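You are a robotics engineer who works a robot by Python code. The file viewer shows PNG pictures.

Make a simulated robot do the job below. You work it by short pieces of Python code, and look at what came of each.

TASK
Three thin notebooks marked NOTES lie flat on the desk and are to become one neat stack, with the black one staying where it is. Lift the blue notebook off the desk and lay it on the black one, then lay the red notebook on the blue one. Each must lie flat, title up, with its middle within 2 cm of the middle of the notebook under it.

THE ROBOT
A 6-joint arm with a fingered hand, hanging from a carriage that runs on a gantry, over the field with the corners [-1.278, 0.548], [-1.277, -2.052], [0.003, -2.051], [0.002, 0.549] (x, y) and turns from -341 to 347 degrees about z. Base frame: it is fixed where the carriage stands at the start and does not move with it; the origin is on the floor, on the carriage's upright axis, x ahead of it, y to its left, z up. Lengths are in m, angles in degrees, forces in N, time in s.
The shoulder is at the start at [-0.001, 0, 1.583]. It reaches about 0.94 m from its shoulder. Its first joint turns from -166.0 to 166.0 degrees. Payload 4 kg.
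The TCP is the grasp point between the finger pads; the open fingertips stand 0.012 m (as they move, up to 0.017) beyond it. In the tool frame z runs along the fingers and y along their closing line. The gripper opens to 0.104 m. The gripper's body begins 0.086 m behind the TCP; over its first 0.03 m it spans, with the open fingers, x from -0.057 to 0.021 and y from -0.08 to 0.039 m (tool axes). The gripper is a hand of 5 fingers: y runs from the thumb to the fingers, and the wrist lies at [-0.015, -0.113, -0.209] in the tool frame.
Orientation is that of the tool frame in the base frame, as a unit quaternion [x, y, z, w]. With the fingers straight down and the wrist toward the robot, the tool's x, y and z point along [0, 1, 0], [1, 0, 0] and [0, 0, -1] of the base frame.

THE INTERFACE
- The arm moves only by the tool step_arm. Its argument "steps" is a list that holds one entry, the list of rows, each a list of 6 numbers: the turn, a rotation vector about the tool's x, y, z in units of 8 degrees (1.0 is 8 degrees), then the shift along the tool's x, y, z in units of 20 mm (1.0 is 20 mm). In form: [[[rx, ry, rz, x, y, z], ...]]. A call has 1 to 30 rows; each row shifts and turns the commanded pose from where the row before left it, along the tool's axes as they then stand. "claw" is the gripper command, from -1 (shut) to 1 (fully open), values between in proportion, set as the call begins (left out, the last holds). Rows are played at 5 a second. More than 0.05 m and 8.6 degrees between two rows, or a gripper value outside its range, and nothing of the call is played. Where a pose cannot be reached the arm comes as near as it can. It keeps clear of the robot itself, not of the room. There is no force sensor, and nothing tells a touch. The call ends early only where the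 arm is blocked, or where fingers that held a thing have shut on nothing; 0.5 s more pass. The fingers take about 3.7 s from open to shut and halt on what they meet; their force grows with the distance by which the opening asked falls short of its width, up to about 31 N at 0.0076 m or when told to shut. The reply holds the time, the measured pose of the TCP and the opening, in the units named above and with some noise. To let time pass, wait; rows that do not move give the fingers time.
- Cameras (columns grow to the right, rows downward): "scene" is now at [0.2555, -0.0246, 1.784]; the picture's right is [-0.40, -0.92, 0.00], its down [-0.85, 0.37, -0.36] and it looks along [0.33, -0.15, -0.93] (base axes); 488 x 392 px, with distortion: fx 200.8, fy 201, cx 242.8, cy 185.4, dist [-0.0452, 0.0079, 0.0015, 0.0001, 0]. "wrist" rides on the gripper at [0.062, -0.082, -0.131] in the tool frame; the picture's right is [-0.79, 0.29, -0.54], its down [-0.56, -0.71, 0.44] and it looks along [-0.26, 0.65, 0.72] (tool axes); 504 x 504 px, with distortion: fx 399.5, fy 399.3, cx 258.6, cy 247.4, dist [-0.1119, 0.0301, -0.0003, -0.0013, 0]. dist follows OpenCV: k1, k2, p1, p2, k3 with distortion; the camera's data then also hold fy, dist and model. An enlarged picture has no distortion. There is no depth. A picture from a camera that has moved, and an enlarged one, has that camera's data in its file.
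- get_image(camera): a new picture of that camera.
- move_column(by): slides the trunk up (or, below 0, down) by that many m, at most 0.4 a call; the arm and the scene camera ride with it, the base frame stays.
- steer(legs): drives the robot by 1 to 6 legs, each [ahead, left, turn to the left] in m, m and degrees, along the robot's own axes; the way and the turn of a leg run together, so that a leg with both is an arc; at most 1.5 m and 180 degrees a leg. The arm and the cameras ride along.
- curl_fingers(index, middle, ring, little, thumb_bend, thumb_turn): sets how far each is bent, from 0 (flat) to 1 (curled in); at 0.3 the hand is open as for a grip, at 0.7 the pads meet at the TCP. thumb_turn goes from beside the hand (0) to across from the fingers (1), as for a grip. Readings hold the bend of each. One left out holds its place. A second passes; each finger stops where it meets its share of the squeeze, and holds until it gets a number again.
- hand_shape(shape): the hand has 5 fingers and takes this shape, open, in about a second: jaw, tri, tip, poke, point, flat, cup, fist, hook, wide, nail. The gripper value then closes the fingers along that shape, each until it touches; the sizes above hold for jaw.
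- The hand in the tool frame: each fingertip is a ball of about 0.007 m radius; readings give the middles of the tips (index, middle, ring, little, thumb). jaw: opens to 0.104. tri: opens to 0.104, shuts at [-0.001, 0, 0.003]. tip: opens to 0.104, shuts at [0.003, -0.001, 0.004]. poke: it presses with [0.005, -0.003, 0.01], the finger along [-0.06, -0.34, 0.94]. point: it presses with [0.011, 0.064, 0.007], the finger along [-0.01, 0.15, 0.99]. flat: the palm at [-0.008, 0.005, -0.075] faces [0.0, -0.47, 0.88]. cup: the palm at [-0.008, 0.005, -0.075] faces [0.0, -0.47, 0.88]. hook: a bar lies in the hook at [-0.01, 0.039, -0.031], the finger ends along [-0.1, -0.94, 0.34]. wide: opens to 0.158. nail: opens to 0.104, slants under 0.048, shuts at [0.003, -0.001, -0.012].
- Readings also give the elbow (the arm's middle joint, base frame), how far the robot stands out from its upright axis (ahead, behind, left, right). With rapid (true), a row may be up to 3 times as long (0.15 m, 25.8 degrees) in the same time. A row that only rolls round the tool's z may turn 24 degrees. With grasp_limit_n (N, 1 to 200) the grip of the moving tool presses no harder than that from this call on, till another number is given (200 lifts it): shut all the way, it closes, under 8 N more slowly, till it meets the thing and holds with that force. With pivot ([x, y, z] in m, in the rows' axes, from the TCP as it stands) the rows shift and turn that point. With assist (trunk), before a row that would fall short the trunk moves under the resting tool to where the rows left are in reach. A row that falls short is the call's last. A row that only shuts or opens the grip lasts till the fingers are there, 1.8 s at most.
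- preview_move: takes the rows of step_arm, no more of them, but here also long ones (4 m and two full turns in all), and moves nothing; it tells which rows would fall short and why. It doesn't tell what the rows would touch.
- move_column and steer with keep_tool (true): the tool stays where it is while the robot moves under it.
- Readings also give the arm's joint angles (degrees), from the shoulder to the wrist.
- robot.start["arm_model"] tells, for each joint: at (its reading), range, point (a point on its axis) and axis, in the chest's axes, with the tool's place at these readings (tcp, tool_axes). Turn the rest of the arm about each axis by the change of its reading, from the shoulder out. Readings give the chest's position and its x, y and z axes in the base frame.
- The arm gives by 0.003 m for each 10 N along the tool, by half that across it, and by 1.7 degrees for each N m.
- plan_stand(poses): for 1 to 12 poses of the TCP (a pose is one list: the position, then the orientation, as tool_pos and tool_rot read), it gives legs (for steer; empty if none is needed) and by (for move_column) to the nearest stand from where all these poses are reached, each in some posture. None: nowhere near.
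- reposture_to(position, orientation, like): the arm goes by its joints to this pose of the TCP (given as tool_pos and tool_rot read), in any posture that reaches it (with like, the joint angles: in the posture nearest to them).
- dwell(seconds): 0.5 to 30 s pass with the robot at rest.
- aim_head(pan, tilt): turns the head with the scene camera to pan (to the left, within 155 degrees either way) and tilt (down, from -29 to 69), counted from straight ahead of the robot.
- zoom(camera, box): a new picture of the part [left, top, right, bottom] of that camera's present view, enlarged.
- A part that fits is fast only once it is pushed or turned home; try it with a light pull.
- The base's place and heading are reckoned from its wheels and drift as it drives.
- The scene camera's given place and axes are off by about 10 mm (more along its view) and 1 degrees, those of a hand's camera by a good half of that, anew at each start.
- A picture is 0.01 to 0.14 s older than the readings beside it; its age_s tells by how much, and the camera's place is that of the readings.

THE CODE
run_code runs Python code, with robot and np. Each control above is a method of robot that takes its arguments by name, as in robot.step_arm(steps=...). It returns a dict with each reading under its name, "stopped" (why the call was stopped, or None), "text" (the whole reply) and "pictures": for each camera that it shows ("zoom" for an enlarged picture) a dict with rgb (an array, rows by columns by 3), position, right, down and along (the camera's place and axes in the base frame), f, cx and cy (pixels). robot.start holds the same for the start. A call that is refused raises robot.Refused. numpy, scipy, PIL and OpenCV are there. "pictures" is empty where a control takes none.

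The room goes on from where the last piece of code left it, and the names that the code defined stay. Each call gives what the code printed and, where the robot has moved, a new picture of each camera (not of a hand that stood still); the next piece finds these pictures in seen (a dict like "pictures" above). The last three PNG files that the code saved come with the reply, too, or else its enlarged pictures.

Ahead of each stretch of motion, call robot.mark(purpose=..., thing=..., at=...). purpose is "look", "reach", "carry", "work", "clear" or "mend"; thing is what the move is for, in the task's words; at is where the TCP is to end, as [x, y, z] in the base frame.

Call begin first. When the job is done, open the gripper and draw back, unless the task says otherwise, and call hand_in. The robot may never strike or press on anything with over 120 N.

Request:
begin()

```text
The code runs in /workdir/runs/start0.
time_s: 0.0
tool_pos: [0.113, -0.3896, 0.9267]
tool_rot: [0.707, 0.708, 0.0, 0.0]
gripper_width: 0.1039
shape: jaw
bend: [0.3, 0.3, 0.3, 0.3, 0.3, 0.98]
fingertips: [[0.0111, 0.0576, 0.0027], [-0.0103, 0.0585, 0.0034], [-0.0312, 0.0587, -0.0007], [-0.0552, 0.0551, -0.0176], [-0.001, -0.0596, 0.0014]]
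joint angles: [101.0, 19.0, 0.0, 55.8, -80.5, -53.2, -25.4]
elbow: [-0.0294, -0.1563, 1.2395]
trunk travel left (down, up): [-0.533, 0.065]
robot x, y, heading: [-0.0007, -0.0027, 0.0]
stands out: [0.31, 0.124, 0.094, 0.456]
chest position: [-0.0019, -0.0011, 1.5823]
chest axes: [[1.0, 0.0, 0.0], [0.0, 1.0, 0.0], [0.0, 0.0, 1.0]]
head pan, tilt: [-23.6, 68.8]
at 0 s; pictures: scene, wrist
```

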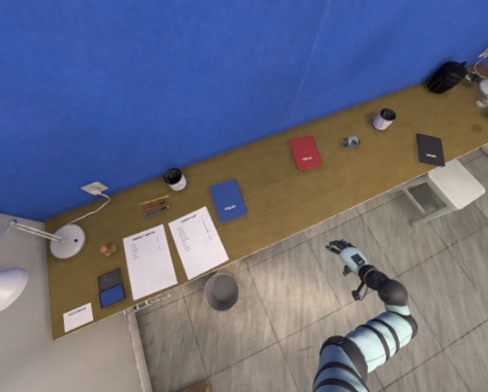

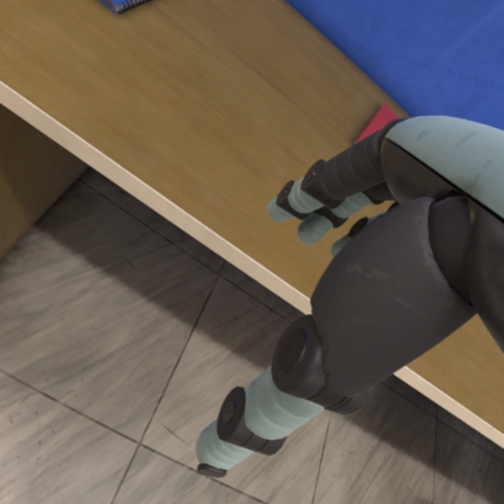

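```python
import json
s=robot.start
print({k:v for k,v in s.items() if k not in('pictures',)})
for c,p in s['pictures'].items():
    print(c,{k:v for k,v in p.items() if k!='rgb'})
from PIL import Image
Z={}
for n,b in dict(blue=[190,165,270,235],red=[270,120,350,185],black=[395,115,475,185]).items():
    r=robot.zoom(camera='scene',box=b)
    p=r['pictures']['zoom'];Z[n]=p
    print(n,p['rgb'].shape,{k:v for k,v in p.items() if k!='rgb'})
    Image.fromarray(p['rgb']).save(n+'.png')
```

```text
{'stopped': None, 'text': 'time_s: 0.0\ntool_pos: [0.113, -0.3896, 0.9267]\ntool_rot: [0.707, 0.708, 0.0, 0.0]\ngripper_width: 0.1039\nshape: jaw\nbend: [0.3, 0.3, 0.3, 0.3, 0.3, 0.98]\nfingertips: [[0.0111, 0.0576, 0.0027], [-0.0103, 0.0585, 0.0034], [-0.0312, 0.0587, -0.0007], [-0.0552, 0.0551, -0.0176], [-0.001, -0.0596, 0.0014]]\njoint angles: [101.0, 19.0, 0.0, 55.8, -80.5, -53.2, -25.4]\nelbow: [-0.0294, -0.1563, 1.2395]\ntrunk travel left (down, up): [-0.533, 0.065]\nrobot x, y, heading: [-0.0007, -0.0027, 0.0]\nstands out: [0.31, 0.124, 0.094, 0.456]\nchest position: [-0.0019, -0.0011, 1.5823]\nchest axes: [[1.0, 0.0, 0.0], [0.0, 1.0, 0.0], [0.0, 0.0, 1.0]]\nhead pan, tilt: [-23.6, 68.8]', 'time_s': 0.0, 'tool_pos': [0.113, -0.3896, 0.9267], 'tool_rot': [0.707, 0.708, 0.0, 0.0], 'gripper_width': 0.1039, 'shape': 'jaw', 'bend': [0.3, 0.3, 0.3, 0.3, 0.3, 0.98], 'fingertips': [[0.0111, 0.0576, 0.0027], [-0.0103, 0.0585, 0.0034], [-0.0312, 0.0587, -0.0007], [-0.0552, 0.0551, -0.0176], [-0.001, -0.0596, 0.0014]], 'joint angles': [101.0, 19.0, 0.0, 55.8, -80.5, -53.2, -25.4], 'elbow': [-0.0294, -0.1563, 1.2395], 'trunk travel left (down, up)': [-0.533, 0.065], 'robot x, y, heading': [-0.0007, -0.0027, 0.0], 'stands out': [0.31, 0.124, 0.094, 0.456], 'chest position': [-0.0019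, -0.0011, 1.5823], 'chest axes': [[1.0, 0.0, 0.0], [0.0, 1.0, 0.0], [0.0, 0.0, 1.0]], 'head pan, tilt': [-23.6, 68.8], 'arm_model': {'at': [101.0, 18.98, 0.0, 55.84, -80.54, -53.22, -25.42], 'range': [[-164.0, 164.0], [-66.0, 124.0], [0.0, 0.0], [2.0, 147.0], [-84.0, 84.0], [-115.0, 115.0], [-172.0, 172.0]], 'point': [[0.0, 0.0, 0.1028], [0.0, 0.0, 0.0], [-0.007, -0.036, -0.1066], [-0.0301, -0.1549, -0.3432], [-0.0735, -0.3782, -0.4439], [-0.0002, -0.4051, -0.4472], [0.0419, -0.4051, -0.5031]], 'axis': [[0.0, 0.0, -1.0], [-0.9816, 0.1908, 0.0], [0.0, 0.0, 0.0], [-0.9816, 0.1908, 0.0], [0.05, 0.2571, -0.9651], [-0.3429, -0.9032, -0.2583], [0.6016, 0.0001, -0.7988]], 'slides': [False, False, False, False, False, False, False], 'tcp': [0.1132, -0.3901, -0.6565], 'tool_axes': [[0.0, 1.0, 0.0001], [1.0, 0.0, -0.0002], [-0.0002, 0.0001, -1.0]]}}
scene {'position': array([ 0.2555, -0.0246,  1.784 ]), 'right': array([-0.4008, -0.9162,  0.    ]), 'down': array([-0.8539,  0.3736, -0.3624]), 'along': array([ 0.332 , -0.1452, -0.932 ]), 'f': 200.8, 'cx': 242.8, 'cy': 185.4, 'fy': 201.0, 'dist': array([-0.0452,  0.0079,  0.0015,  0.0001,  0.    ]), 'model': 'radial', 'age_s': 0.029}
wrist {'position': array([ 0.0303, -0.3276,  1.057 ]), 'right': array([ 0.2896, -0.7889,  0.542 ]), 'down': array([-0.7056, -0.5586, -0.4361]), 'along': array([ 0.6467, -0.2562, -0.7184]), 'f': 399.5, 'cx': 258.6, 'cy': 247.4, 'fy': 399.3, 'dist': array([-0.1119,  0.0301, -0.0003, -0.0013,  0.    ]), 'model': 'radial', 'age_s': 0.023}
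blue (392, 488, 3) {'position': array([ 0.2555, -0.0246,  1.784 ]), 'right': array([-0.4008, -0.9162,  0.    ]), 'down': array([-0.8539,  0.3736, -0.3624]), 'along': array([ 0.332 , -0.1452, -0.932 ]), 'f': 1120.5, 'cx': 315.9, 'cy': 114.1, 'age_s': 0.029}
red (392, 488, 3) {'position': array([ 0.2555, -0.0246,  1.784 ]), 'right': array([-0.4008, -0.9162,  0.    ]), 'down': array([-0.8539,  0.3736, -0.3624]), 'along': array([ 0.332 , -0.1452, -0.932 ]), 'f': 1186.3, 'cx': -159.0, 'cy': 393.8, 'age_s': 0.029}
black (392, 488, 3) {'position': array([ 0.2555, -0.0246,  1.784 ]), 'right': array([-0.4008, -0.9162,  0.    ]), 'down': array([-0.8539,  0.3736, -0.3624]), 'along': array([ 0.332 , -0.1452, -0.932 ]), 'f': 1060.3, 'cx': -815.4, 'cy': 395.0, 'age_s': 0.029}
at 0 s; pictures: blue.png, red.png, black.png
```

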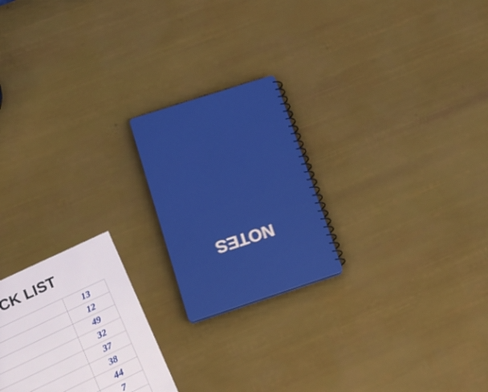

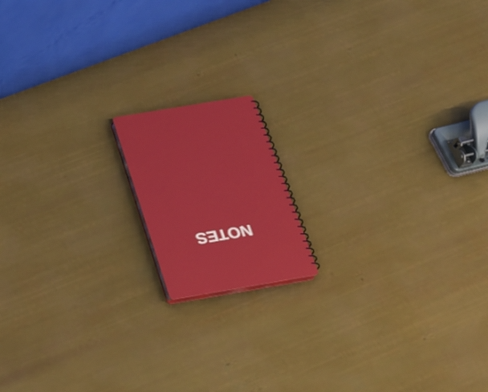

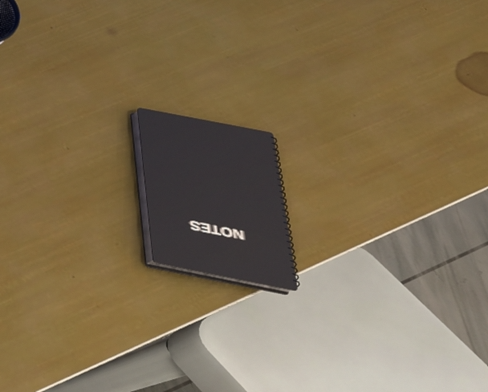

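```python
import cv2
from scipy.spatial.transform import Rotation as Rot
np.set_printoptions(precision=4,suppress=True)
def ray(p,u,v):
    fx=p['f'];fy=p.get('fy',fx)
    if 'dist' in p:
        K=np.array([[fx,0,p['cx']],[0,fy,p['cy']],[0,0,1.]])
        x,y=cv2.undistortPointsIter(np.array([[[u,v]]],float),K,np.array(p['dist'],float),None,None,(3,100,1e-9))[0,0]
    else: x,y=(u-p['cx'])/fx,(v-p['cy'])/fy
    d=np.array(p['right'])*x+np.array(p['down'])*y+np.array(p['along'])
    return np.array(p['position']),d/np.linalg.norm(d)
def onz(p,u,v,z):
    o,d=ray(p,u,v);return o+d*(z-o[2])/d[2]
def proj(p,P):
    P=np.atleast_2d(P)-p['position']
    X=np.stack([P@p['right'],P@p['down'],P@p['along']],1)
    fx=p['f'];fy=p.get('fy',fx)
    K=np.array([[fx,0,p['cx']],[0,fy,p['cy']],[0,0,1.]])
    return cv2.projectPoints(X,np.zeros(3),np.zeros(3),K,np.array(p.get('dist',np.zeros(5)),float))[0][:,0]
def tri(*rays):
    A=np.zeros((3,3));b=np.zeros(3)
    for o,d in rays:
        M=np.eye(3)-np.outer(d,d);A+=M;b+=M@o
    P=np.linalg.solve(A,b)
    return P,[np.linalg.norm(np.cross(P-o,d)) for o,d in rays]
def zm(cam,box,name):
    p=robot.zoom(camera=cam,box=[int(b) for b in box])['pictures']['zoom'];Z[name]=p
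    Image.fromarray(p['rgb']).save(name+'.png');return p
zm('wrist',[70,0,170,100],'wblue');zm('wrist',[330,70,430,170],'wred');zm('scene',[170,80,488,300],'all')
```

```text
at 0 s; pictures: wblue.png, wred.png, all.png
```

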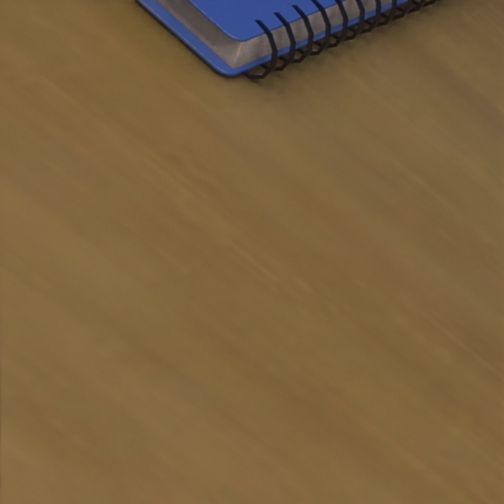

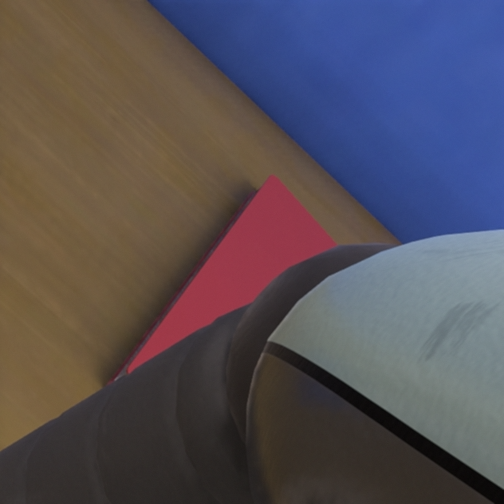

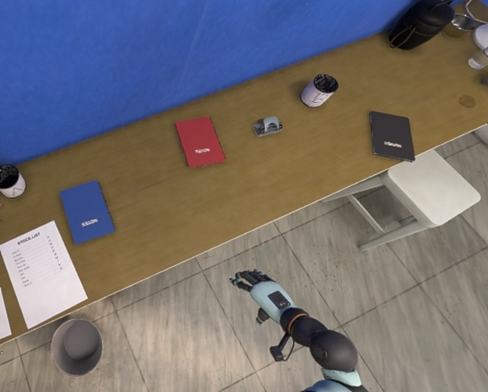

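```python
print(tri(ray(Z['wblue'],240,41),ray(Z['blue'],343,271)))
print(tri(ray(Z['wred'],273,174),ray(Z['red'],113,118)))
print(tri(ray(Z['wred'],127,368),ray(Z['red'],169,299)))
C=dict(blue=[(130,119),(275,75),(343,271),(190,321)],red=[(113,118),(253,95),(319,274),(169,299)],black=[(138,108),(274,133),(298,291),(152,262)])
s0=robot.start['pictures']
for z in(0.72,0.75,0.78):
  print(z)
  for n,c in C.items():
    P=np.array([onz(Z[n],*q,z) for q in c]);print(n,P[:,:2].tolist() if 0 else P[:,:2].ravel(),np.linalg.norm(P-np.roll(P,-1,0),axis=1),P.mean(0))
  print('edge',onz(Z['black'],40,390,z),onz(Z['black'],486,188,z),onz(Z['all'],100,300,z),onz(Z['all'],300,208,z),onz(s0['wrist'],0,82,z),onz(s0['wrist'],300,293,z),onz(s0['wrist'],503,432,z))
```

```text
(array([ 0.4675, -0.1483,  0.7703]), [np.float64(0.005729150664768677), np.float64(0.005729150664768654)])
(array([ 0.779 , -0.5542,  0.7726]), [np.float64(0.0018612995769066336), np.float64(0.0018612995769068479)])
(array([ 0.5796, -0.5076,  0.7731]), [np.float64(0.003118300107757093), np.float64(0.00311830010775712)])
0.72
blue [ 0.7054 -0.015   0.6912 -0.169   0.475  -0.1492  0.4892  0.0039] [0.1547 0.2171 0.1537 0.2171] [ 0.5902 -0.0823  0.72  ]
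red [ 0.806  -0.5795  0.7717 -0.7302  0.5606 -0.6807  0.5965 -0.5293] [0.1545 0.2169 0.1555 0.2154] [ 0.6837 -0.6299  0.72  ]
black [ 0.5142 -1.39    0.4212 -1.5135  0.2494 -1.3823  0.3436 -1.2584] [0.1545 0.2161 0.1557 0.2155] [ 0.3821 -1.3861  0.72  ]
edge [ 0.27   -1.0381  0.72  ] [ 0.2639 -1.6834  0.72  ] [ 0.2766 -0.004   0.72  ] [ 0.273  -0.8311  0.72  ] [ 0.3146 -0.1283  0.72  ] [ 0.3124 -0.518   0.72  ] [ 0.314  -0.9375  0.72  ]
0.75
blue [ 0.6927 -0.0153  0.6789 -0.165   0.4688 -0.1456  0.4826  0.0031] [0.1503 0.2109 0.1493 0.211 ] [ 0.5807 -0.0807  0.75  ]
red [ 0.7905 -0.5639  0.7571 -0.7103  0.552  -0.6622  0.5869 -0.5151] [0.1501 0.2107 0.1511 0.2094] [ 0.6716 -0.6128  0.75  ]
black [ 0.5069 -1.3515  0.4165 -1.4715  0.2496 -1.344   0.3411 -1.2236] [0.1502 0.21   0.1513 0.2094] [ 0.3785 -1.3477  0.75  ]
edge [ 0.2696 -1.0095  0.75  ] [ 0.2636 -1.6366  0.75  ] [ 0.276  -0.0046  0.75  ] [ 0.2725 -0.8084  0.75  ] [ 0.2893 -0.146   0.75  ] [ 0.2873 -0.501   0.75  ] [ 0.2888 -0.8832  0.75  ]
0.78
blue [ 0.68   -0.0155  0.6666 -0.1609  0.4626 -0.1421  0.476   0.0023] [0.146  0.2048 0.145  0.2048] [ 0.5713 -0.0791  0.78  ]
red [ 0.775  -0.5482  0.7426 -0.6904  0.5434 -0.6437  0.5773 -0.5009] [0.1458 0.2046 0.1468 0.2033] [ 0.6596 -0.5958  0.78  ]
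black [ 0.4996 -1.313   0.4119 -1.4295  0.2498 -1.3058  0.3387 -1.1888] [0.1458 0.2039 0.1469 0.2033] [ 0.375  -1.3093  0.78  ]
edge [ 0.2692 -0.9809  0.78  ] [ 0.2634 -1.5898  0.78  ] [ 0.2754 -0.0052  0.78  ] [ 0.272  -0.7856  0.78  ] [ 0.264  -0.1638  0.78  ] [ 0.2622 -0.4841  0.78  ] [ 0.2635 -0.8289  0.78  ]
at 0 s; pictures: none, as the robot has not moved
```

```python
from scipy.optimize import least_squares
am=robot.start['arm_model']
AT=np.array(am['at']);RG=np.array(am['range']);PT=np.array(am['point']);AX=np.array(am['axis'])
T0=np.array(am['tcp']);R0=np.array(am['tool_axes']).T
J=[0,1,3,4,5,6]
def fk(q,pts=False):
    R=np.eye(3);t=np.zeros(3);out=[]
    for i in J:
        out.append(R@PT[i]+t)
        Ri=Rot.from_rotvec(AX[i]/np.linalg.norm(AX[i])*np.radians(q[i]-AT[i])).as_matrix()
        t=R@(PT[i]-Ri@PT[i])+t;R=R@Ri
    if pts: return np.array(out+[R@T0+t])
    return R@T0+t,R@R0
def ik(p,Rm,q0):
    def f(x):
        q=np.zeros(7);q[J]=x;a,b=fk(q)
        return np.r_[a-p,0.3*Rot.from_matrix(b@Rm.T).as_rotvec()]
    x0=np.clip(np.array(q0,float)[J],RG[J,0]+.01,RG[J,1]-.01)
    r=least_squares(f,x0,bounds=(RG[J,0],RG[J,1]),max_nfev=60)
    q=np.zeros(7);q[J]=r.x;return q,np.linalg.norm(r.fun)
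def allik(p,Rm,n=12):
    rng=np.random.default_rng(0);S=[]
    for k in range(n):
        q,e=ik(p,Rm,rng.uniform(RG[:,0],RG[:,1]) if k else AT)
        if e<1e-3 and not any(np.abs(q-s).max()<2 for s in S):S.append(q)
    return S
def Rdown(yaw):
    y=np.array([np.cos(np.radians(yaw)),np.sin(np.radians(yaw)),0]);z=np.array([0,0,-1.]);return np.stack([np.cross(y,z),y,z],1)
print(fk(np.zeros(7),True),fk(np.zeros(7))[1])
# thickness
P=onz(Z['wblue'],240,41,0.768)
for t in(.006,.008,.01,.012):print(t,proj(Z['wblue'],P-[0,0,t]))
for n,p,yaw in[('blue',[.577,-.08,.75],84.7),('red',[.667,-.606,.75],77),('black',[.377,-1.335,.76],53)]:
    for yw in(yaw,yaw-180):
        r=robot.plan_stand(poses=[list(p)+Rot.from_matrix(Rdown(yw)).as_quat().tolist()]);print(n,yw,r['text'])
```

```text
[[ 0.      0.      0.1028]
 [ 0.      0.      0.    ]
 [ 0.0376  0.     -0.3759]
 [-0.      0.     -0.6218]
 [ 0.      0.     -0.6999]
 [ 0.      0.     -0.7699]
 [-0.0353  0.015  -0.9353]] [[-0.      0.7986 -0.6019]
 [ 1.      0.0001  0.0001]
 [ 0.0001 -0.6019 -0.7986]]
0.006 [[233.5302  61.9521]]
0.008 [[231.3976  68.8611]]
0.01 [[229.2784  75.7266]]
0.012 [[227.1724  82.5492]]
blue 84.7 legs: [[0.0, -0.3, 0.0]]
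by: -0.4
blue -95.3 legs: []
by: -0.3
red 77 legs: None
by: None
red -103 legs: None
by: None
black 53 legs: [[-0.075, -1.2, 0.0]]
by: -0.2
black -127 legs: [[0.0, -0.9, 0.0]]
by: -0.3
at 0 s; pictures: scene, wrist
```

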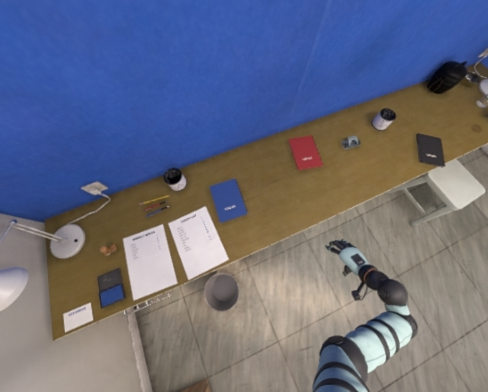

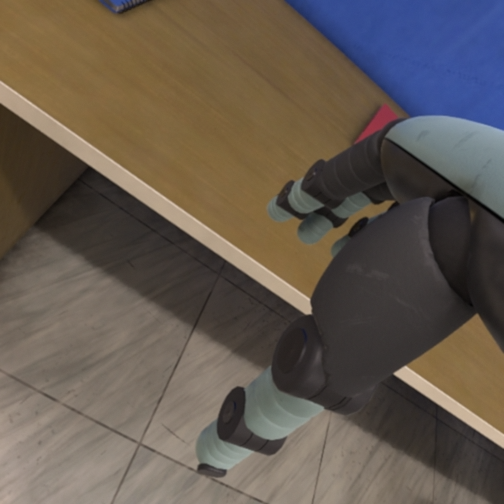

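```python
import itertools,time
def axes(q):
    R=np.eye(3);o=[]
    for i in J:
        o.append(R@AX[i]);R=R@Rot.from_rotvec(AX[i]/np.linalg.norm(AX[i])*np.radians(q[i]-AT[i])).as_matrix()
    return np.array(o)
print(axes(np.zeros(7)))
from scipy.optimize import minimize
def maxreach(Rm,zt=0.75):
    best=[];rng=np.random.default_rng(1)
    def Q(x):
        q=np.zeros(7);q[J]=np.degrees(x);return q
    for k in range(6):
        x0=np.radians(rng.uniform(RG[J,0],RG[J,1]))*.6;x0[0]=0;x0[1]=1
        r=minimize(lambda x:-fk(Q(x))[0][0],x0,bounds=np.radians(RG[J]),method='SLSQP',constraints=[dict(type='eq',fun=lambda x:Rot.from_matrix(fk(Q(x))[1]@Rm.T).as_rotvec()),dict(type='ineq',fun=lambda x:(zt-1.06)-fk(Q(x))[0][2])],options=dict(maxiter=40))
        if r.success:best.append((r.fun,Q(r.x)))
    best.sort(key=lambda a:a[0]);return (fk(best[0][1])[0],best[0][1].round(0)) if best else None
t=time.time()
for yw in(77,-103):
    for lean in(-15,-8,0,8,15):
        Rm=Rdown(yw)@Rot.from_euler('y',lean,degrees=True).as_matrix()
        print(yw,lean,Rm[:,2],maxreach(Rm))
print(time.time()-t)
```

```text
[[ 0.      0.     -1.    ]
 [ 0.     -1.      0.    ]
 [ 0.     -1.      0.    ]
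 [-1.      0.      0.0001]
 [ 0.0001 -1.     -0.0001]
 [-0.0002  0.0002 -1.    ]]
77 -15 [ 0.2522 -0.0582 -0.9659] (array([ 0.7284,  0.1574, -0.31  ]), array([  0.,  80.,   0.,   3., -52., -46., -33.]))
77 -8 [ 0.1356 -0.0313 -0.9903] (array([ 0.6958,  0.1679, -0.31  ]), array([  1.,  80.,   0.,   2., -59., -49., -24.]))
77 0 [ 0.  0. -1.] (array([ 0.6559,  0.1807, -0.31  ]), array([  1.,  80.,   0.,   2., -68., -51., -12.]))
77 8 [-0.1356  0.0313 -0.9903] (array([ 0.6145,  0.1926, -0.31  ]), array([  0.,  80.,   0.,   2., -77., -51.,  -0.]))
77 15 [-0.2522  0.0582 -0.9659] (array([ 0.5784,  0.2146, -0.31  ]), array([ -1.,  79.,   0.,   2., -84., -50.,  10.]))
-103 -15 [-0.2522  0.0582 -0.9659] (array([ 0.4959, -0.2608, -0.4616]), array([  8.,  65.,   0.,   2.,  84., -54.,  13.]))
-103 -8 [-0.1356  0.0313 -0.9903] (array([ 0.5474, -0.2417, -0.4142]), array([  5.,  70.,   0.,   2.,  84., -54.,  17.]))
-103 0 [ 0.  0. -1.] (array([ 0.599 , -0.2175, -0.3565]), array([  2.,  76.,   0.,   2.,  84., -53.,  21.]))
-103 8 [ 0.1356 -0.0313 -0.9903] (array([ 0.6427, -0.1943, -0.31  ]), array([ -0.,  80.,   0.,   2.,  82., -52.,  27.]))
-103 15 [ 0.2522 -0.0582 -0.9659] (array([ 0.6764, -0.1962, -0.31  ]), array([ -0.,  79.,   0.,   2.,  74., -49.,  37.]))
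2.48293137550354
at 0 s; pictures: none, as the robot has not moved
```

```python
def Rg(yaw,lean=0,roll=0): return Rdown(yaw)@Rot.from_euler('y',lean,degrees=True).as_matrix()@Rot.from_euler('x',roll,degrees=True).as_matrix()
q0=[0,50,0,40,-60,-50,-10]
for n,p,Rm,ys,xs in[('blue',[.577,-.08,.75],Rg(84.7),(0,-.15,-.25,-.35),(0,)),('red',[.66,-.605,.75],Rg(77,-4),(-.72,-.78),(0,)),('black',[.377,-1.335,.76],Rg(53),(-1.3,-1.45,-1.6),(0,-.15))]:
  for zs in(1.28,1.18,1.08):
    for x in xs:
      for y in ys:
        q,e=ik(np.array(p)-[x,y,zs],Rm,q0);print(n,x,y,zs,q.round(0),round(e,4),fk(q,True)[2]+[x,y,zs])
```

```text
blue 0 0 1.28 [ 25.  61.   0.   2. -66. -52. -51.] 0.0272 [ 0.3143 -0.1464  1.1302]
blue 0 -0.15 1.28 [ 11.  60.   0.   2. -62. -47. -44.] 0.0015 [ 0.3382 -0.2165  1.1254]
blue 0 -0.25 1.28 [  1.  55.   0.  15. -62. -47. -31.] 0.0 [ 0.3284 -0.2575  1.0935]
blue 0 -0.35 1.28 [ -9.  59.   0.   5. -50. -41. -34.] 0.0039 [ 0.338  -0.2944  1.1208]
blue 0 0 1.18 [ 26.  69.   0.   2. -81. -55. -35.] 0.0099 [ 0.3284 -0.1581  1.081 ]
blue 0 -0.15 1.18 [ 12.  63.   0.  16. -84. -53. -17.] 0.0125 [ 0.3436 -0.2223  1.0408]
blue 0 -0.25 1.18 [  2.  57.   0.  30. -84. -53.  -4.] 0.0073 [ 0.3349 -0.2619  1.0057]
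blue 0 -0.35 1.18 [ -8.  56.   0.  33. -76. -53.  -1.] 0.0 [ 0.3296 -0.3051  1.001 ]
blue 0 0 1.08 [ 24.  77.   0.   2. -84. -57. -26.] 0.0461 [ 0.3426 -0.1508  1.0289]
blue 0 -0.15 1.08 [ 11.  77.   0.   2. -84. -54. -15.] 0.0348 [ 0.3679 -0.2211  1.0326]
blue 0 -0.25 1.08 [  2.  76.   0.   7. -84. -53.  -6.] 0.033 [ 0.3734 -0.2627  1.0241]
blue 0 -0.35 1.08 [ -8.  69.   0.  25. -84. -54.   8.] 0.0184 [ 0.3604 -0.3003  0.9784]
red 0 -0.72 1.28 [  4.  60.   0.   6. -48. -41. -42.] 0.0266 [ 0.3433 -0.7467  1.1247]
red 0 -0.78 1.28 [ -1.  60.   0.   7. -45. -39. -39.] 0.0265 [ 0.3433 -0.7724  1.1227]
red 0 -0.72 1.18 [  6.  70.   0.   2. -57. -46. -33.] 0.0026 [ 0.364  -0.7551  1.0855]
red 0 -0.78 1.18 [ -0.  69.   0.   3. -54. -45. -30.] 0.0016 [ 0.365  -0.779   1.0826]
red 0 -0.72 1.08 [  7.  72.   0.  19. -78. -53.  -6.] 0.0 [ 0.3661 -0.7619  0.9968]
red 0 -0.78 1.08 [  1.  70.   0.  22. -75. -53.  -4.] 0.0 [ 0.3665 -0.7864  0.9886]
black 0 -1.3 1.28 [ 30.   3.   0.  99. -84. -54.   7.] 0.0724 [ 0.049  -1.3288  0.9066]
black 0 -1.45 1.28 [ 10.   2.   0. 107. -84. -58.  28.] 0.0231 [ 0.0499 -1.4584  0.9057]
black 0 -1.6 1.28 [-16.   6.   0. 104. -63. -66.  30.] 0.0 [ 0.0732 -1.5788  0.91  ]
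black -0.15 -1.3 1.28 [ 25.  32.   0.  63. -84. -54.   8.] 0.0062 [ 0.0579 -1.3962  0.9796]
black -0.15 -1.45 1.28 [  7.  25.   0.  75. -74. -57.  17.] 0.0 [ 0.0441 -1.475   0.9569]
black -0.15 -1.6 1.28 [-12.  26.   0.  74. -51. -60.  12.] 0.0 [ 0.043  -1.5576  0.9581]
black 0 -1.3 1.18 [ 27.  -1.   0. 116. -84. -55.  17.] 0.1316 [ 0.0299 -1.3155  0.8038]
black 0 -1.45 1.18 [  6.   0.   0. 121. -84. -60.  36.] 0.084 [ 0.0389 -1.4543  0.8043]
black 0 -1.6 1.18 [-16.  11.   0. 113. -84. -69.  55.] 0.0412 [ 0.107  -1.5684  0.8191]
black -0.15 -1.3 1.18 [ 22.  36.   0.  66. -84. -54.  15.] 0.0735 [ 0.0843 -1.3958  0.8997]
black -0.15 -1.45 1.18 [  6.  30.   0.  83. -84. -59.  33.] 0.0435 [ 0.0685 -1.4731  0.8728]
black -0.15 -1.6 1.18 [-10.  35.   0.  81. -82. -66.  45.] 0.0 [ 0.0911 -1.5556  0.8926]
black 0 -1.3 1.08 [ 26.  -2.   0. 129. -84. -54.  26.] 0.1879 [ 0.0224 -1.3109  0.7031]
black 0 -1.45 1.08 [  5.  -0.   0. 133. -84. -60.  43.] 0.1433 [ 0.0371 -1.4529  0.7041]
black 0 -1.6 1.08 [-18.  13.   0. 122. -84. -71.  60.] 0.1041 [ 0.1134 -1.5626  0.7216]
black -0.15 -1.3 1.08 [ 24.  77.   0.   2. -84. -54.   1.] 0.1058 [ 0.193  -1.4516  1.0347]
black -0.15 -1.45 1.08 [  4.  33.   0.  89. -84. -59.  39.] 0.1044 [ 0.0865 -1.4681  0.786 ]
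black -0.15 -1.6 1.08 [-12.  41.   0.  82. -84. -67.  51.] 0.0571 [ 0.1198 -1.5425  0.8219]
at 0 s; pictures: none, as the robot has not moved
```

```python
for ys in(-.25,-.30):
  for p in([.40,ys+.079],[.45,-.15],[.5,-.12],[.55,-.095],[.577,-.08]):
    ok=[];q=np.array([10,19,0,56,-80,-53,-25.])
    for dz in np.arange(.70,.30,-.02):
        q1,e=ik(np.array([p[0],p[1]-ys,-dz]),Rg(85),q)
        if e<5e-4:ok.append((round(float(dz),2),int(q1[4])));q=q1
    print(ys,p,ok)
```

```text
-0.25 [0.4, -0.17099999999999999] [(0.7, -67), (0.68, -73), (0.66, -79)]
-0.25 [0.45, -0.15] [(0.7, -56), (0.68, -62), (0.66, -68), (0.64, -74), (0.62, -80)]
-0.25 [0.5, -0.12] [(0.66, -51), (0.64, -60), (0.62, -66), (0.6, -72), (0.58, -77), (0.56, -83)]
-0.25 [0.55, -0.095] [(0.58, -59), (0.56, -66), (0.54, -72), (0.52, -77), (0.5, -82)]
-0.25 [0.577, -0.08] [(0.52, -65), (0.5, -71), (0.48, -76), (0.46, -80)]
-0.3 [0.4, -0.22099999999999997] [(0.7, -67), (0.68, -73), (0.66, -79)]
-0.3 [0.45, -0.15] [(0.7, -53), (0.68, -59), (0.66, -64), (0.64, -70), (0.62, -75), (0.6, -80)]
-0.3 [0.5, -0.12] [(0.66, -48), (0.64, -57), (0.62, -62), (0.6, -68), (0.58, -73), (0.56, -78), (0.54, -83)]
-0.3 [0.55, -0.095] [(0.58, -55), (0.56, -62), (0.54, -67), (0.52, -72), (0.5, -77), (0.48, -82)]
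-0.3 [0.577, -0.08] [(0.52, -60), (0.5, -66), (0.48, -71), (0.46, -75), (0.44, -80)]
at 0 s; pictures: none, as the robot has not moved
```

```python
S=dict(robot.start)
def upd(r,show=True):
    S.update({k:v for k,v in r.items() if k!='pictures'})
    if show: print({k:r.get(k) for k in('stopped','time_s','tool_pos','tool_rot','gripper_width','bend','joint angles','robot x, y, heading','chest position')})
    return r
def pose(): return np.array(S['tool_pos']),Rot.from_quat(S['tool_rot']).as_matrix()
def leg_to(x,y,h):
    x0,y0,h0=S['robot x, y, heading'];th=np.radians(h-h0)
    c,s=np.cos(np.radians(h0)),np.sin(np.radians(h0));d=np.array([[c,s],[-s,c]])@[x-x0,y-y0]
    if abs(th)>1e-6:
        M=np.array([[np.sin(th),-(1-np.cos(th))],[1-np.cos(th),np.sin(th)]])/th;d=np.linalg.solve(M,d)
    return [float(d[0]),float(d[1]),float(h-h0)]
def rows_of(poses,start=None):
    p,R=start or pose();rows=[]
    for p1,R1 in poses:
        rows.append(np.r_[np.degrees(Rot.from_matrix(R.T@R1).as_rotvec())/8,R.T@(p1-p)/.02].tolist());p,R=p1,R1
    return rows
def line(p1,R1,n,via=None,start=None):
    p,R=start or pose();p1=np.array(p1,float);w=Rot.from_matrix(R.T@R1).as_rotvec();o=[]
    for i in range(1,n+1):
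        t=i/n;t=.5*t+.5*(3*t*t-2*t**3)
        pp=p+(p1-p)*t if via is None else (1-t)**2*p+2*t*(1-t)*np.array(via)+t*t*p1
        o.append((pp,R@Rot.from_rotvec(w*t).as_matrix()))
    return o
robot.mark(purpose='reach',thing='blue notebook',at=[0.577,-0.08,0.75])
r=upd(robot.steer(legs=[leg_to(-0.002,-0.28,80)]))
r=upd(robot.hand_shape(shape='wide'));print(r['text'])
r=upd(robot.aim_head(pan=-80,tilt=58))
print({k:v for k,v in r['pictures']['scene'].items() if k!='rgb'})
u,v=proj(r['pictures']['scene'],pose()[0]+[0,0,.04])[0]
zm('scene',[u-41,v-33,u+41,v+33],'hand')
u,v=proj(r['pictures']['scene'],[.577,-.08,.765])[0]
zm('scene',[u-41,v-33,u+41,v+33],'blue2')
u,v=proj(r['pictures']['scene'],[.667,-.606,.765])[0]
zm('scene',[u-41,v-33,u+41,v+33],'red2')
```

```text
{'stopped': None, 'time_s': 3.8, 'tool_pos': [0.4022, -0.2329, 0.9273], 'tool_rot': [0.087, 0.996, 0.0, -0.001], 'gripper_width': 0.1039, 'bend': [0.3, 0.3, 0.3, 0.3, 0.3, 0.98], 'joint angles': [101.0, 19.0, 0.0, 55.8, -80.5, -53.2, -25.4], 'robot x, y, heading': [-0.0004, -0.2809, 80.0], 'chest position': [-0.0018, -0.2779, 1.5819]}
{'stopped': None, 'time_s': 4.7, 'tool_pos': [0.4023, -0.233, 0.9274], 'tool_rot': [0.087, 0.996, 0.0, -0.001], 'gripper_width': 0.1467, 'bend': [0.12, 0.14, 0.13, 0.0, 0.0, 0.96], 'joint angles': [101.0, 19.0, 0.0, 55.8, -80.6, -53.2, -25.4], 'robot x, y, heading': [-0.0003, -0.281, 80.0], 'chest position': [-0.0017, -0.278, 1.5819]}
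time_s: 4.7
tool_pos: [0.4023, -0.233, 0.9274]
tool_rot: [0.087, 0.996, 0.0, -0.001]
gripper_width: 0.1467
shape: wide
bend: [0.12, 0.14, 0.13, 0.0, 0.0, 0.96]
fingertips: [[0.0148, 0.0834, -0.0165], [-0.0099, 0.085, -0.0143], [-0.0346, 0.082, -0.0156], [-0.0594, 0.0745, -0.0341], [0.0, -0.083, -0.0135]]
joint angles: [101.0, 19.0, 0.0, 55.8, -80.6, -53.2, -25.4]
elbow: [0.1481, -0.3347, 1.2357]
trunk travel left (down, up): [-0.533, 0.065]
robot x, y, heading: [-0.0003, -0.281, 80.0]
stands out: [0.31, 0.124, 0.094, 0.457]
chest position: [-0.0017, -0.278, 1.5819]
chest axes: [[0.1719, 0.9851, 0.0], [-0.9851, 0.1719, 0.0], [0.0, 0.0, 1.0]]
head pan, tilt: [-23.6, 68.8]
{'stopped': None, 'time_s': 6.5, 'tool_pos': [0.4023, -0.233, 0.9273], 'tool_rot': [0.087, 0.996, 0.0, -0.001], 'gripper_width': 0.1574, 'bend': [0.11, 0.14, 0.11, 0.0, 0.0, 0.96], 'joint angles': [101.0, 19.0, 0.0, 55.8, -80.5, -53.2, -25.4], 'robot x, y, heading': [-0.0003, -0.281, 80.0], 'chest position': [-0.0017, -0.278, 1.5819]}
Traceback (most recent call last):
  File "code8", line 30, in <module>
    print({k:v for k,v in r['pictures']['scene'].items() if k!='rgb'})
                          ~~~~~~~~~~~~~^^^^^^^^^
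KeyError: 'scene'
at 7 s; pictures: scene, wrist
```

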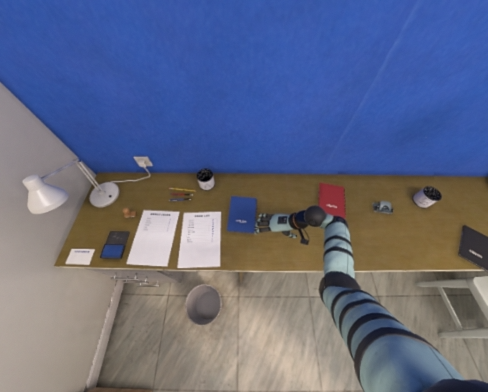

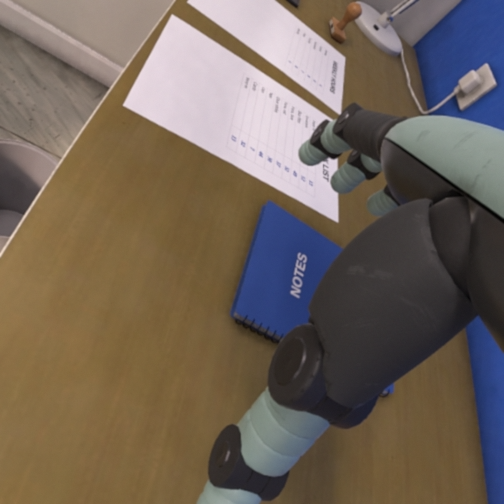

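```python
print(S['fingertips'])
sc=seen['scene'];wr=seen['wrist'];V={'s1':sc,'w1':wr}
print({k:v for k,v in sc.items() if k!='rgb'})
def zat(cam,P,name,h=41):
    p=robot.get_image(camera=cam)['pictures'][cam];u,v=proj(p,np.array(P))[0];H,W=p['rgb'].shape[:2];k=h*H/W
    u=np.clip(u,h,W-h);v=np.clip(v,k,H-k)
    return zm(cam,[u-h,v-k,u+h,v+k],name)
zat('scene',pose()[0]+[0,0,.04],'hand');zat('scene',[.577,-.08,.765],'blue2');zm('wrist',[205,190,365,350],'wblue2')
```

```text
[[0.0141, 0.0843, -0.0168], [-0.0105, 0.0863, -0.0155], [-0.034, 0.0862, -0.0187], [-0.0594, 0.0774, -0.04], [0.0002, -0.0844, -0.0142]]
{'position': array([ 0.1105, -0.0811,  1.7971]), 'right': array([ 0.0003, -1.    ,  0.    ]), 'down': array([-0.8475, -0.0002, -0.5307]), 'along': array([ 0.5307,  0.0001, -0.8475]), 'f': 200.8, 'cx': 242.8, 'cy': 185.4, 'fy': 201.0, 'dist': array([-0.0452,  0.0079,  0.0015,  0.0001,  0.    ]), 'model': 'radial', 'age_s': 0.023}
at 7 s; pictures: hand.png, blue2.png, wblue2.png
```

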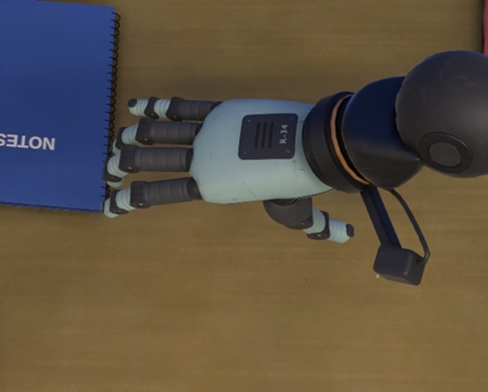

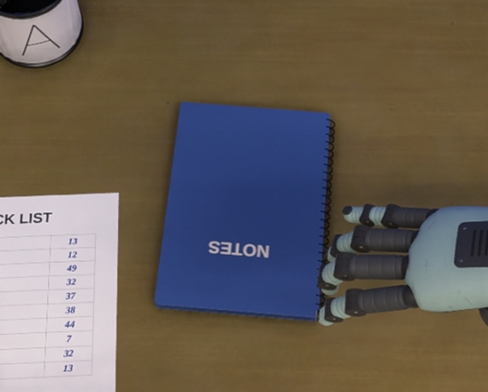

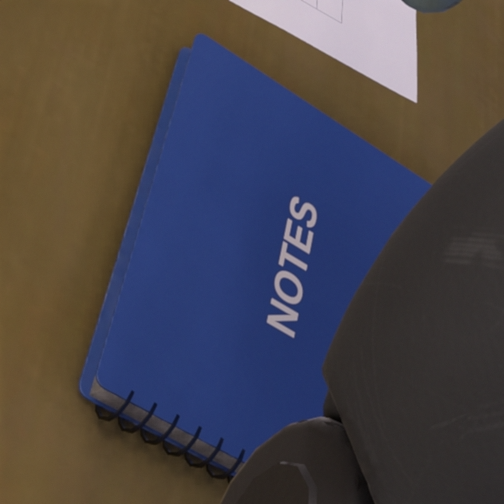

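```python
zm('wrist',[170,314,360,504],'wth');zm('wrist',[285,95,415,225],'wfi')
p,R=pose();P1=(p.copy(),R.copy());FT1=np.array(S['fingertips'])
tips=p+FT1@R.T
for n in('hand','wth','wfi'):print(n,proj(Z[n],tips).round(1).tolist())
im=Image.fromarray(Z['hand']['rgb']).crop((90,80,370,260)).resize((1120,720),Image.BICUBIC);im.save('handbig.png')
```

```text
hand [[124.0, 206.5], [125.6, 175.6], [130.1, 145.2], [147.9, 105.5], [352.3, 228.2]]
wth [[360.2, -367.3], [445.7, -298.2], [535.6, -241.2], [701.7, -191.4], [96.2, 715.0]]
wfi [[91.5, 282.6], [220.2, 386.6], [355.6, 472.4], [605.7, 547.4], [-305.9, 1912.0]]
at 7 s; pictures: wth.png, wfi.png, handbig.png
```

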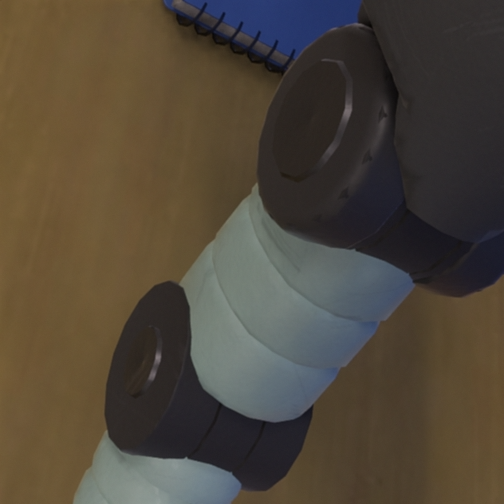

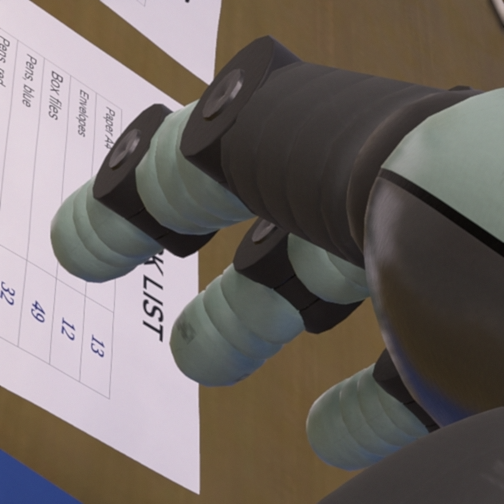

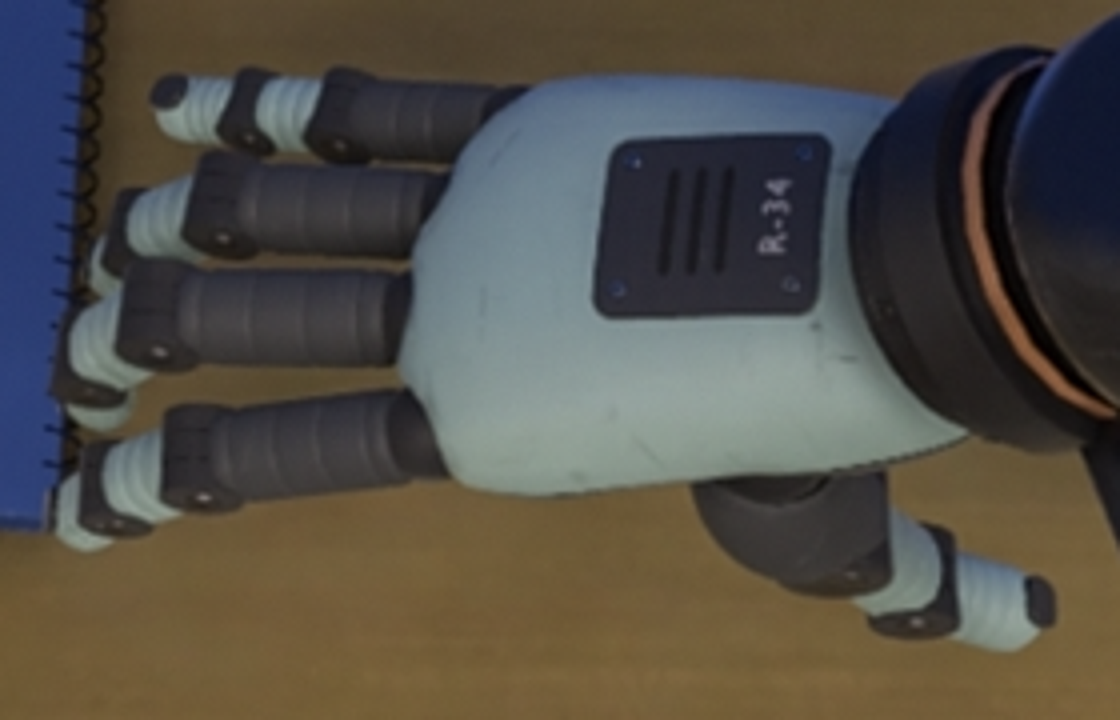

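```python
def tl(P): return R.T@(P-p)
for n,w,uv,h in[('tIP','wth',(143-4,358+31),(319.3,235.5)),('tMCP','wth',(312-4,120+31),(303,224)),('DIP','wfi',(123-6,150+45),(119.5,210.8)),('PIP','wfi',(221-6,95+45),(141,204.5))]:
    P,e=tri(ray(Z[w],*uv),ray(Z['hand'],h[0]+9,h[1]-3.5));print(n,tl(P),e[0])
for n,uv,x in[('IPc',(215,400),.002),('MCPc',(385,170),.004)]:
    o,d=ray(Z['wth'],uv[0]-4,uv[1]+31);o=tl(o);d=R.T@d;print(n,o+d*(x-o[0])/d[0])
print(tri(ray(Z['wblue2'],95,384),ray(Z['wblue'],238,43)))
print(tri(ray(Z['wblue2'],199,31),ray(Z['blue'],190,321)))
for z in(.755,.76,.765,.77):
    a,b,c=[onz(Z['wblue2'],*q,z) for q in[(95,384),(199,31),(430,184)]];print(z,a,b,np.linalg.norm(a-b),np.degrees(np.arctan2(*(b-a)[1::-1])),np.degrees(np.arctan2(*(c-b)[1::-1])))
    P=np.array([onz(Z['blue2'],*q,z) for q in[(181,101),(331,113),(319,315),(155,301)]]);print(P[:,:2].ravel(),np.linalg.norm(P-np.roll(P,-1,0),axis=1),P.mean(0))
```

```text
tIP [ 0.016  -0.0622 -0.0365] 0.001698744625682229
tMCP [ 0.0192 -0.0455 -0.0612] 0.0023078709480252695
DIP [ 0.0203  0.0812 -0.0316] 0.0009286647093404065
PIP [ 0.0206  0.0672 -0.0528] 0.0010103288182345203
IPc [ 0.002  -0.0595 -0.024 ]
MCPc [ 0.004  -0.0388 -0.0482]
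(array([ 0.4543, -0.156 ,  0.7826]), [np.float64(0.003644898105018506), np.float64(0.0036448981050184906)])
(array([0.4765, 0.0032, 0.7675]), [np.float64(0.0022831963302807484), np.float64(0.002283196330280693)])
0.755 [ 0.4678 -0.1366  0.755 ] [0.4805 0.0166 0.755 ] 0.15369547440770642 85.28746679078321 -4.9870495528327
[ 0.6885 -0.0132  0.6749 -0.1629  0.4678 -0.1445  0.4809  0.0041] [0.1504 0.2079 0.1492 0.2083] [ 0.578  -0.0791  0.755 ]
0.76 [ 0.4655 -0.1394  0.76  ] [0.4779 0.0113 0.76  ] 0.1511474725110269 85.2874667907832 -4.987049552832699
[ 0.6857 -0.0135  0.6722 -0.1625  0.4661 -0.1442  0.4791  0.0037] [0.1497 0.2069 0.1485 0.2073] [ 0.5758 -0.0791  0.76  ]
0.765 [ 0.4632 -0.1421  0.765 ] [0.4754 0.006  0.765 ] 0.1485994706143474 85.2874667907832 -4.987049552832701
[ 0.6829 -0.0138  0.6694 -0.1622  0.4644 -0.1439  0.4773  0.0033] [0.1489 0.2059 0.1478 0.2063] [ 0.5735 -0.0791  0.765 ]
0.77 [ 0.4608 -0.1449  0.77  ] [0.4728 0.0007 0.77  ] 0.14605146871766791 85.28746679078321 -4.9870495528327075
[ 0.6801 -0.0142  0.6667 -0.1618  0.4627 -0.1436  0.4755  0.0029] [0.1482 0.2049 0.1471 0.2053] [ 0.5713 -0.0792  0.77  ]
at 7 s; pictures: none, as the robot has not moved
```

```python
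def Rp(yaw,pitch): # pitch 0: fingers down, 90: fingers level, thumb underneath
    return Rdown(yaw)@Rot.from_euler('x',-pitch,degrees=True).as_matrix()
print(Rp(0,90))
def ikw(P,Rm,sh,hd,q0):
    Rz=Rot.from_euler('z',hd,degrees=True).as_matrix()
    q,e=ik(Rz.T@(np.array(P)-sh),Rz.T@Rm,q0);return q,e,fk(q,True)@Rz.T+sh
q=np.array(S['joint angles']);sh=np.array(S['chest position'])
path=line([.53,-.09,.89],Rp(-5,0),14)
for P,Rm in path[1::2]:
    q,e,pts=ikw(P,Rm,sh,80,q);print(P,q.round(0),round(e,4))
print(robot.preview_move(steps=[rows_of(path)])['text'])
for sh in([0,-.278,1.4],[0,-.278,1.2],[-.07,-.15,1.2],[-.15,-.03,1.2]):
    q,e,pts=ikw(P,Rm,np.array(sh),80,q);print(sh,q.round(0),round(e,4),pts[2])
sh=np.array(sh)
for P,pt in[([.575,-.078,.78],0),([.45,-.07,.78],0),([.32,-.056,.78],0),([.25,-.06,.81],20),([.19,-.06,.79],55),([.19,-.06,.76],90),([.24,-.065,.76],95),([.24,-.065,.82],95),([.2,-.05,.71],90),([.29,-.05,.71],90)]:
    q,e,pts=ikw(P,Rp(-5,pt),sh,80,q);print(P,pt,q.round(0),round(e,4),pts[2],pts[4])
zm('scene',[90,240,250,368],'under1');zm('scene',[368,220,488,345],'under2')
```

```text
[[ 0.  0.  1.]
 [ 1.  0.  0.]
 [ 0.  1. -0.]]
[ 0.415  -0.2188  0.9236] [ 98.  16.   0.  61. -73. -51. -21.] 0.0
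[ 0.4332 -0.1984  0.9183] [ 94.  12.   0.  67. -60. -48. -17.] 0.0
[ 0.4548 -0.1742  0.912 ] [ 86.   8.   0.  71. -42. -45. -12.] 0.0
[ 0.4775 -0.1488  0.9053] [ 75.   8.   0.  71. -20. -43.  -6.] 0.0
[ 0.4991 -0.1246  0.899 ] [ 65.  10.   0.  67.  -0. -40.  -0.] 0.0
[ 0.5173 -0.1042  0.8937] [ 57.  15.   0.  58.  15. -37.   7.] 0.0
[ 0.53 -0.09  0.89] [ 52.  21.   0.  49.  23. -35.  13.] 0.0
every row is in reach
fingertips at the last pose, as now bent (base frame): [[0.616, -0.084, 0.906], [0.615, -0.108, 0.905], [0.613, -0.132, 0.908], [0.603, -0.157, 0.929], [0.446, -0.083, 0.903]]
[0, -0.278, 1.4] [ 48.  19.   0.  86.  55. -64. -21.] 0.0 [ 0.1357 -0.1936  1.0577]
[0, -0.278, 1.2] [ 49.  32.   0.  97.  84. -71. -57.] 0.0788 [ 0.1989 -0.1594  0.9016]
[-0.07, -0.15, 1.2] [ 66.  40.   0.  88.  84. -80. -69.] 0.0419 [ 0.1935 -0.0835  0.9376]
[-0.15, -0.03, 1.2] [ 83.  44.   0.  81.  28. -87. -27.] 0.0008 [ 0.1363 -0.0437  0.954 ]
[0.575, -0.078, 0.78] 0 [ 85.  44.   0.  58.   0. -65.  -0.] 0.0 [ 0.1374 -0.0549  0.9561] [ 0.4607 -0.083   0.9893]
[0.45, -0.07, 0.78] 0 [ 86.  23.   0.  95.  -3. -81.   2.] 0.0 [ 0.0332 -0.0485  0.8702] [ 0.3357 -0.075   0.9893]
[0.32, -0.056, 0.78] 0 [ 85.   5.   0. 121.  -0. -89.   0.] 0.0 [-0.0776 -0.0363  0.8293] [ 0.2057 -0.061   0.9893]
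[0.25, -0.06, 0.81] 20 [ 93. -16.   0. 139. -16. -65.  10.] 0.0 [-0.2179 -0.0142  0.8287] [ 0.0712 -0.0594  0.9679]
[0.19, -0.06, 0.79] 55 [115. -39.   0. 124. -30.   7.  -3.] 0.0 [-0.3213  0.091   0.8858] [-0.0469 -0.0543  0.8171]
[0.19, -0.06, 0.76] 90 [126. -19.   0.  73. -75.  57. -45.] 0.0 [-0.2085  0.0312  0.8319] [-0.0198 -0.0567  0.6466]
[0.24, -0.065, 0.76] 95 [112.  -9.   0.  62. -68.  69. -48.] 0.0 [-0.1667 -0.0197  0.8228] [ 0.0409 -0.0626  0.6288]
[0.24, -0.065, 0.82] 95 [ 98. -20.   0.  90. -20.  61.  -9.] 0.0 [-0.2406 -0.0014  0.8344] [ 0.0409 -0.0626  0.6887]
[0.2, -0.05, 0.71] 90 [ 83. -19.   0.  69.   7.  77.   5.] 0.0 [-0.2342 -0.0255  0.8318] [-0.0098 -0.0467  0.5966]
[0.29, -0.05, 0.71] 90 [73. -4.  0. 55. 36. 74. 28.] 0.0013 [-0.1394 -0.0287  0.8224] [ 0.08   -0.048   0.5974]
at 7 s; pictures: scene, wrist, under1.png, under2.png
```

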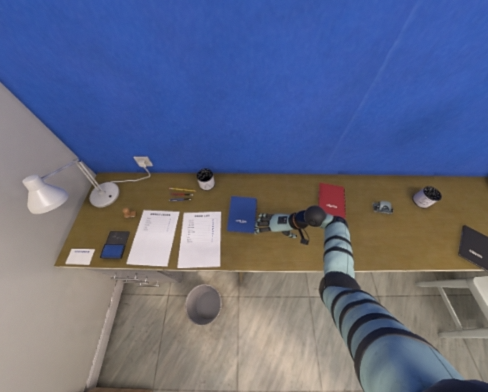

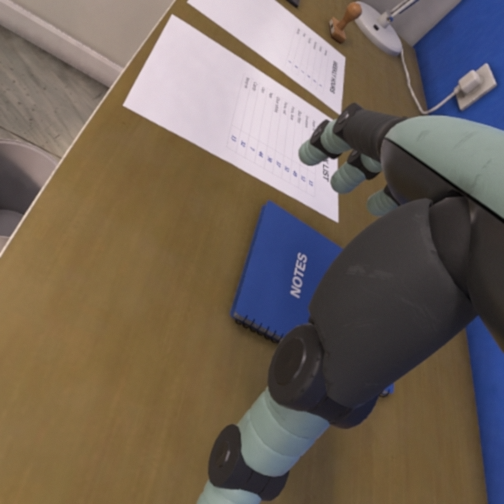

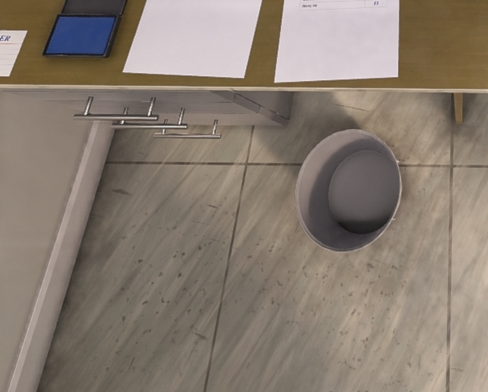

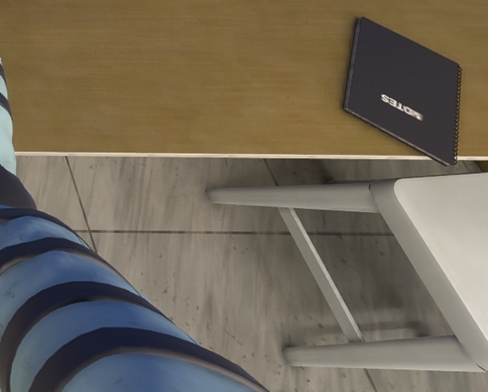

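```python
q=np.array(S['joint angles']);sh=np.array(S['chest position'])
path=line([.50,-.11,.86],Rp(10,18),14)
for P,Rm in path[1::4]:
    q,e,pts=ikw(P,Rm,sh,80,q);print(P,q.round(0),round(e,4))
print(robot.preview_move(steps=[rows_of(path)])['text'])
for sh in([0,-.278,1.4],[0,-.278,1.2],[-.1,-.15,1.2],[-.2,-.025,1.2]):
    q,e,pts=ikw(P,Rm,np.array(sh),80,q);print(sh,q.round(0),round(e,4),pts[2])
sh=np.array(sh)
for P,pt in[([.56,-.075,.765],0),([.45,-.066,.765],0),([.30,-.053,.765],0),([.25,-.05,.80],20),([.19,-.045,.79],55),([.19,-.045,.76],90),([.24,-.05,.76],90),([.24,-.05,.82],95)]:
    q,e,pts=ikw(P,Rp(-5,pt),sh,80,q);print(P,pt,q.round(0),round(e,4),pts[2],pts[4])
print('stool',tri(ray(Z['under2'],396,181),ray(Z['black'],201,325)))
```

```text
[ 0.412  -0.2208  0.9206] [100.  16.   0.  60. -74. -50. -24.] 0.0
[ 0.4425 -0.1824  0.8996] [ 92.   7.   0.  67. -49. -36. -22.] 0.0
[ 0.4764 -0.1398  0.8763] [ 74.   3.   0.  64. -15. -18. -10.] 0.0
[ 0.5  -0.11  0.86] [58.  9.  0. 52. 10. -6.  6.] 0.0
every row is in reach
fingertips at the last pose, as now bent (base frame): [[0.572, -0.083, 0.902], [0.578, -0.107, 0.901], [0.581, -0.131, 0.904], [0.572, -0.159, 0.922], [0.417, -0.125, 0.846]]
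[0, -0.278, 1.4] [ 56.  -1.   0.  98.  15. -42.  -2.] 0.0 [ 0.028  -0.2658  1.0235]
[0, -0.278, 1.2] [ 47.  17.   0. 122.  79. -71. -64.] 0.0 [ 0.1229 -0.1988  0.8517]
[-0.1, -0.15, 1.2] [ 88.  21.   0. 108. -47. -69.  34.] 0.0 [ 0.071  -0.1745  0.8641]
[-0.2, -0.025, 1.2] [100.  38.   0.  78. -46. -56.  23.] 0.0 [ 0.0445 -0.1121  0.9255]
[0.56, -0.075, 0.765] 0 [ 85.  53.   0.  38.   0. -54.  -0.] 0.0 [ 0.122  -0.0523  1.0045] [ 0.4457 -0.08    0.9743]
[0.45, -0.066, 0.765] 0 [ 85.  30.   0.  81.   0. -74.  -0.] 0.0 [ 0.0207 -0.0438  0.894 ] [ 0.3357 -0.071   0.9743]
[0.3, -0.053, 0.765] 0 [ 85.   8.   0. 114.  -2. -85.   2.] 0.0 [-0.1077 -0.0335  0.8338] [ 0.1857 -0.058   0.9743]
[0.25, -0.05, 0.8] 20 [ 85.  -9.   0. 130.  -1. -64.   0.] 0.0 [-0.2247 -0.0227  0.8231] [ 0.0712 -0.0494  0.9579]
[0.19, -0.045, 0.79] 55 [ 86. -32.   0. 121.  -1.   3.  -0.] 0.0 [-0.3685 -0.0082  0.8623] [-0.0469 -0.0393  0.8171]
[0.19, -0.045, 0.76] 90 [ 87. -19.   0.  81.  -3.  65.  -2.] 0.0 [-0.2865 -0.015   0.8324] [-0.0198 -0.0417  0.6466]
[0.24, -0.05, 0.76] 90 [ 86. -12.   0.  76.  -2.  63.  -1.] 0.0 [-0.2419 -0.0206  0.8246] [ 0.0302 -0.0467  0.6466]
[0.24, -0.05, 0.82] 95 [ 86. -14.   0.  86.  -1.  60.  -0.] 0.0 [-0.2537 -0.0196  0.8261] [ 0.0409 -0.0476  0.6887]
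stool (array([ 0.2615, -1.5858,  0.4307]), [np.float64(0.0005847238793624581), np.float64(0.0005847238793624033)])
at 7 s; pictures: scene, wrist
```

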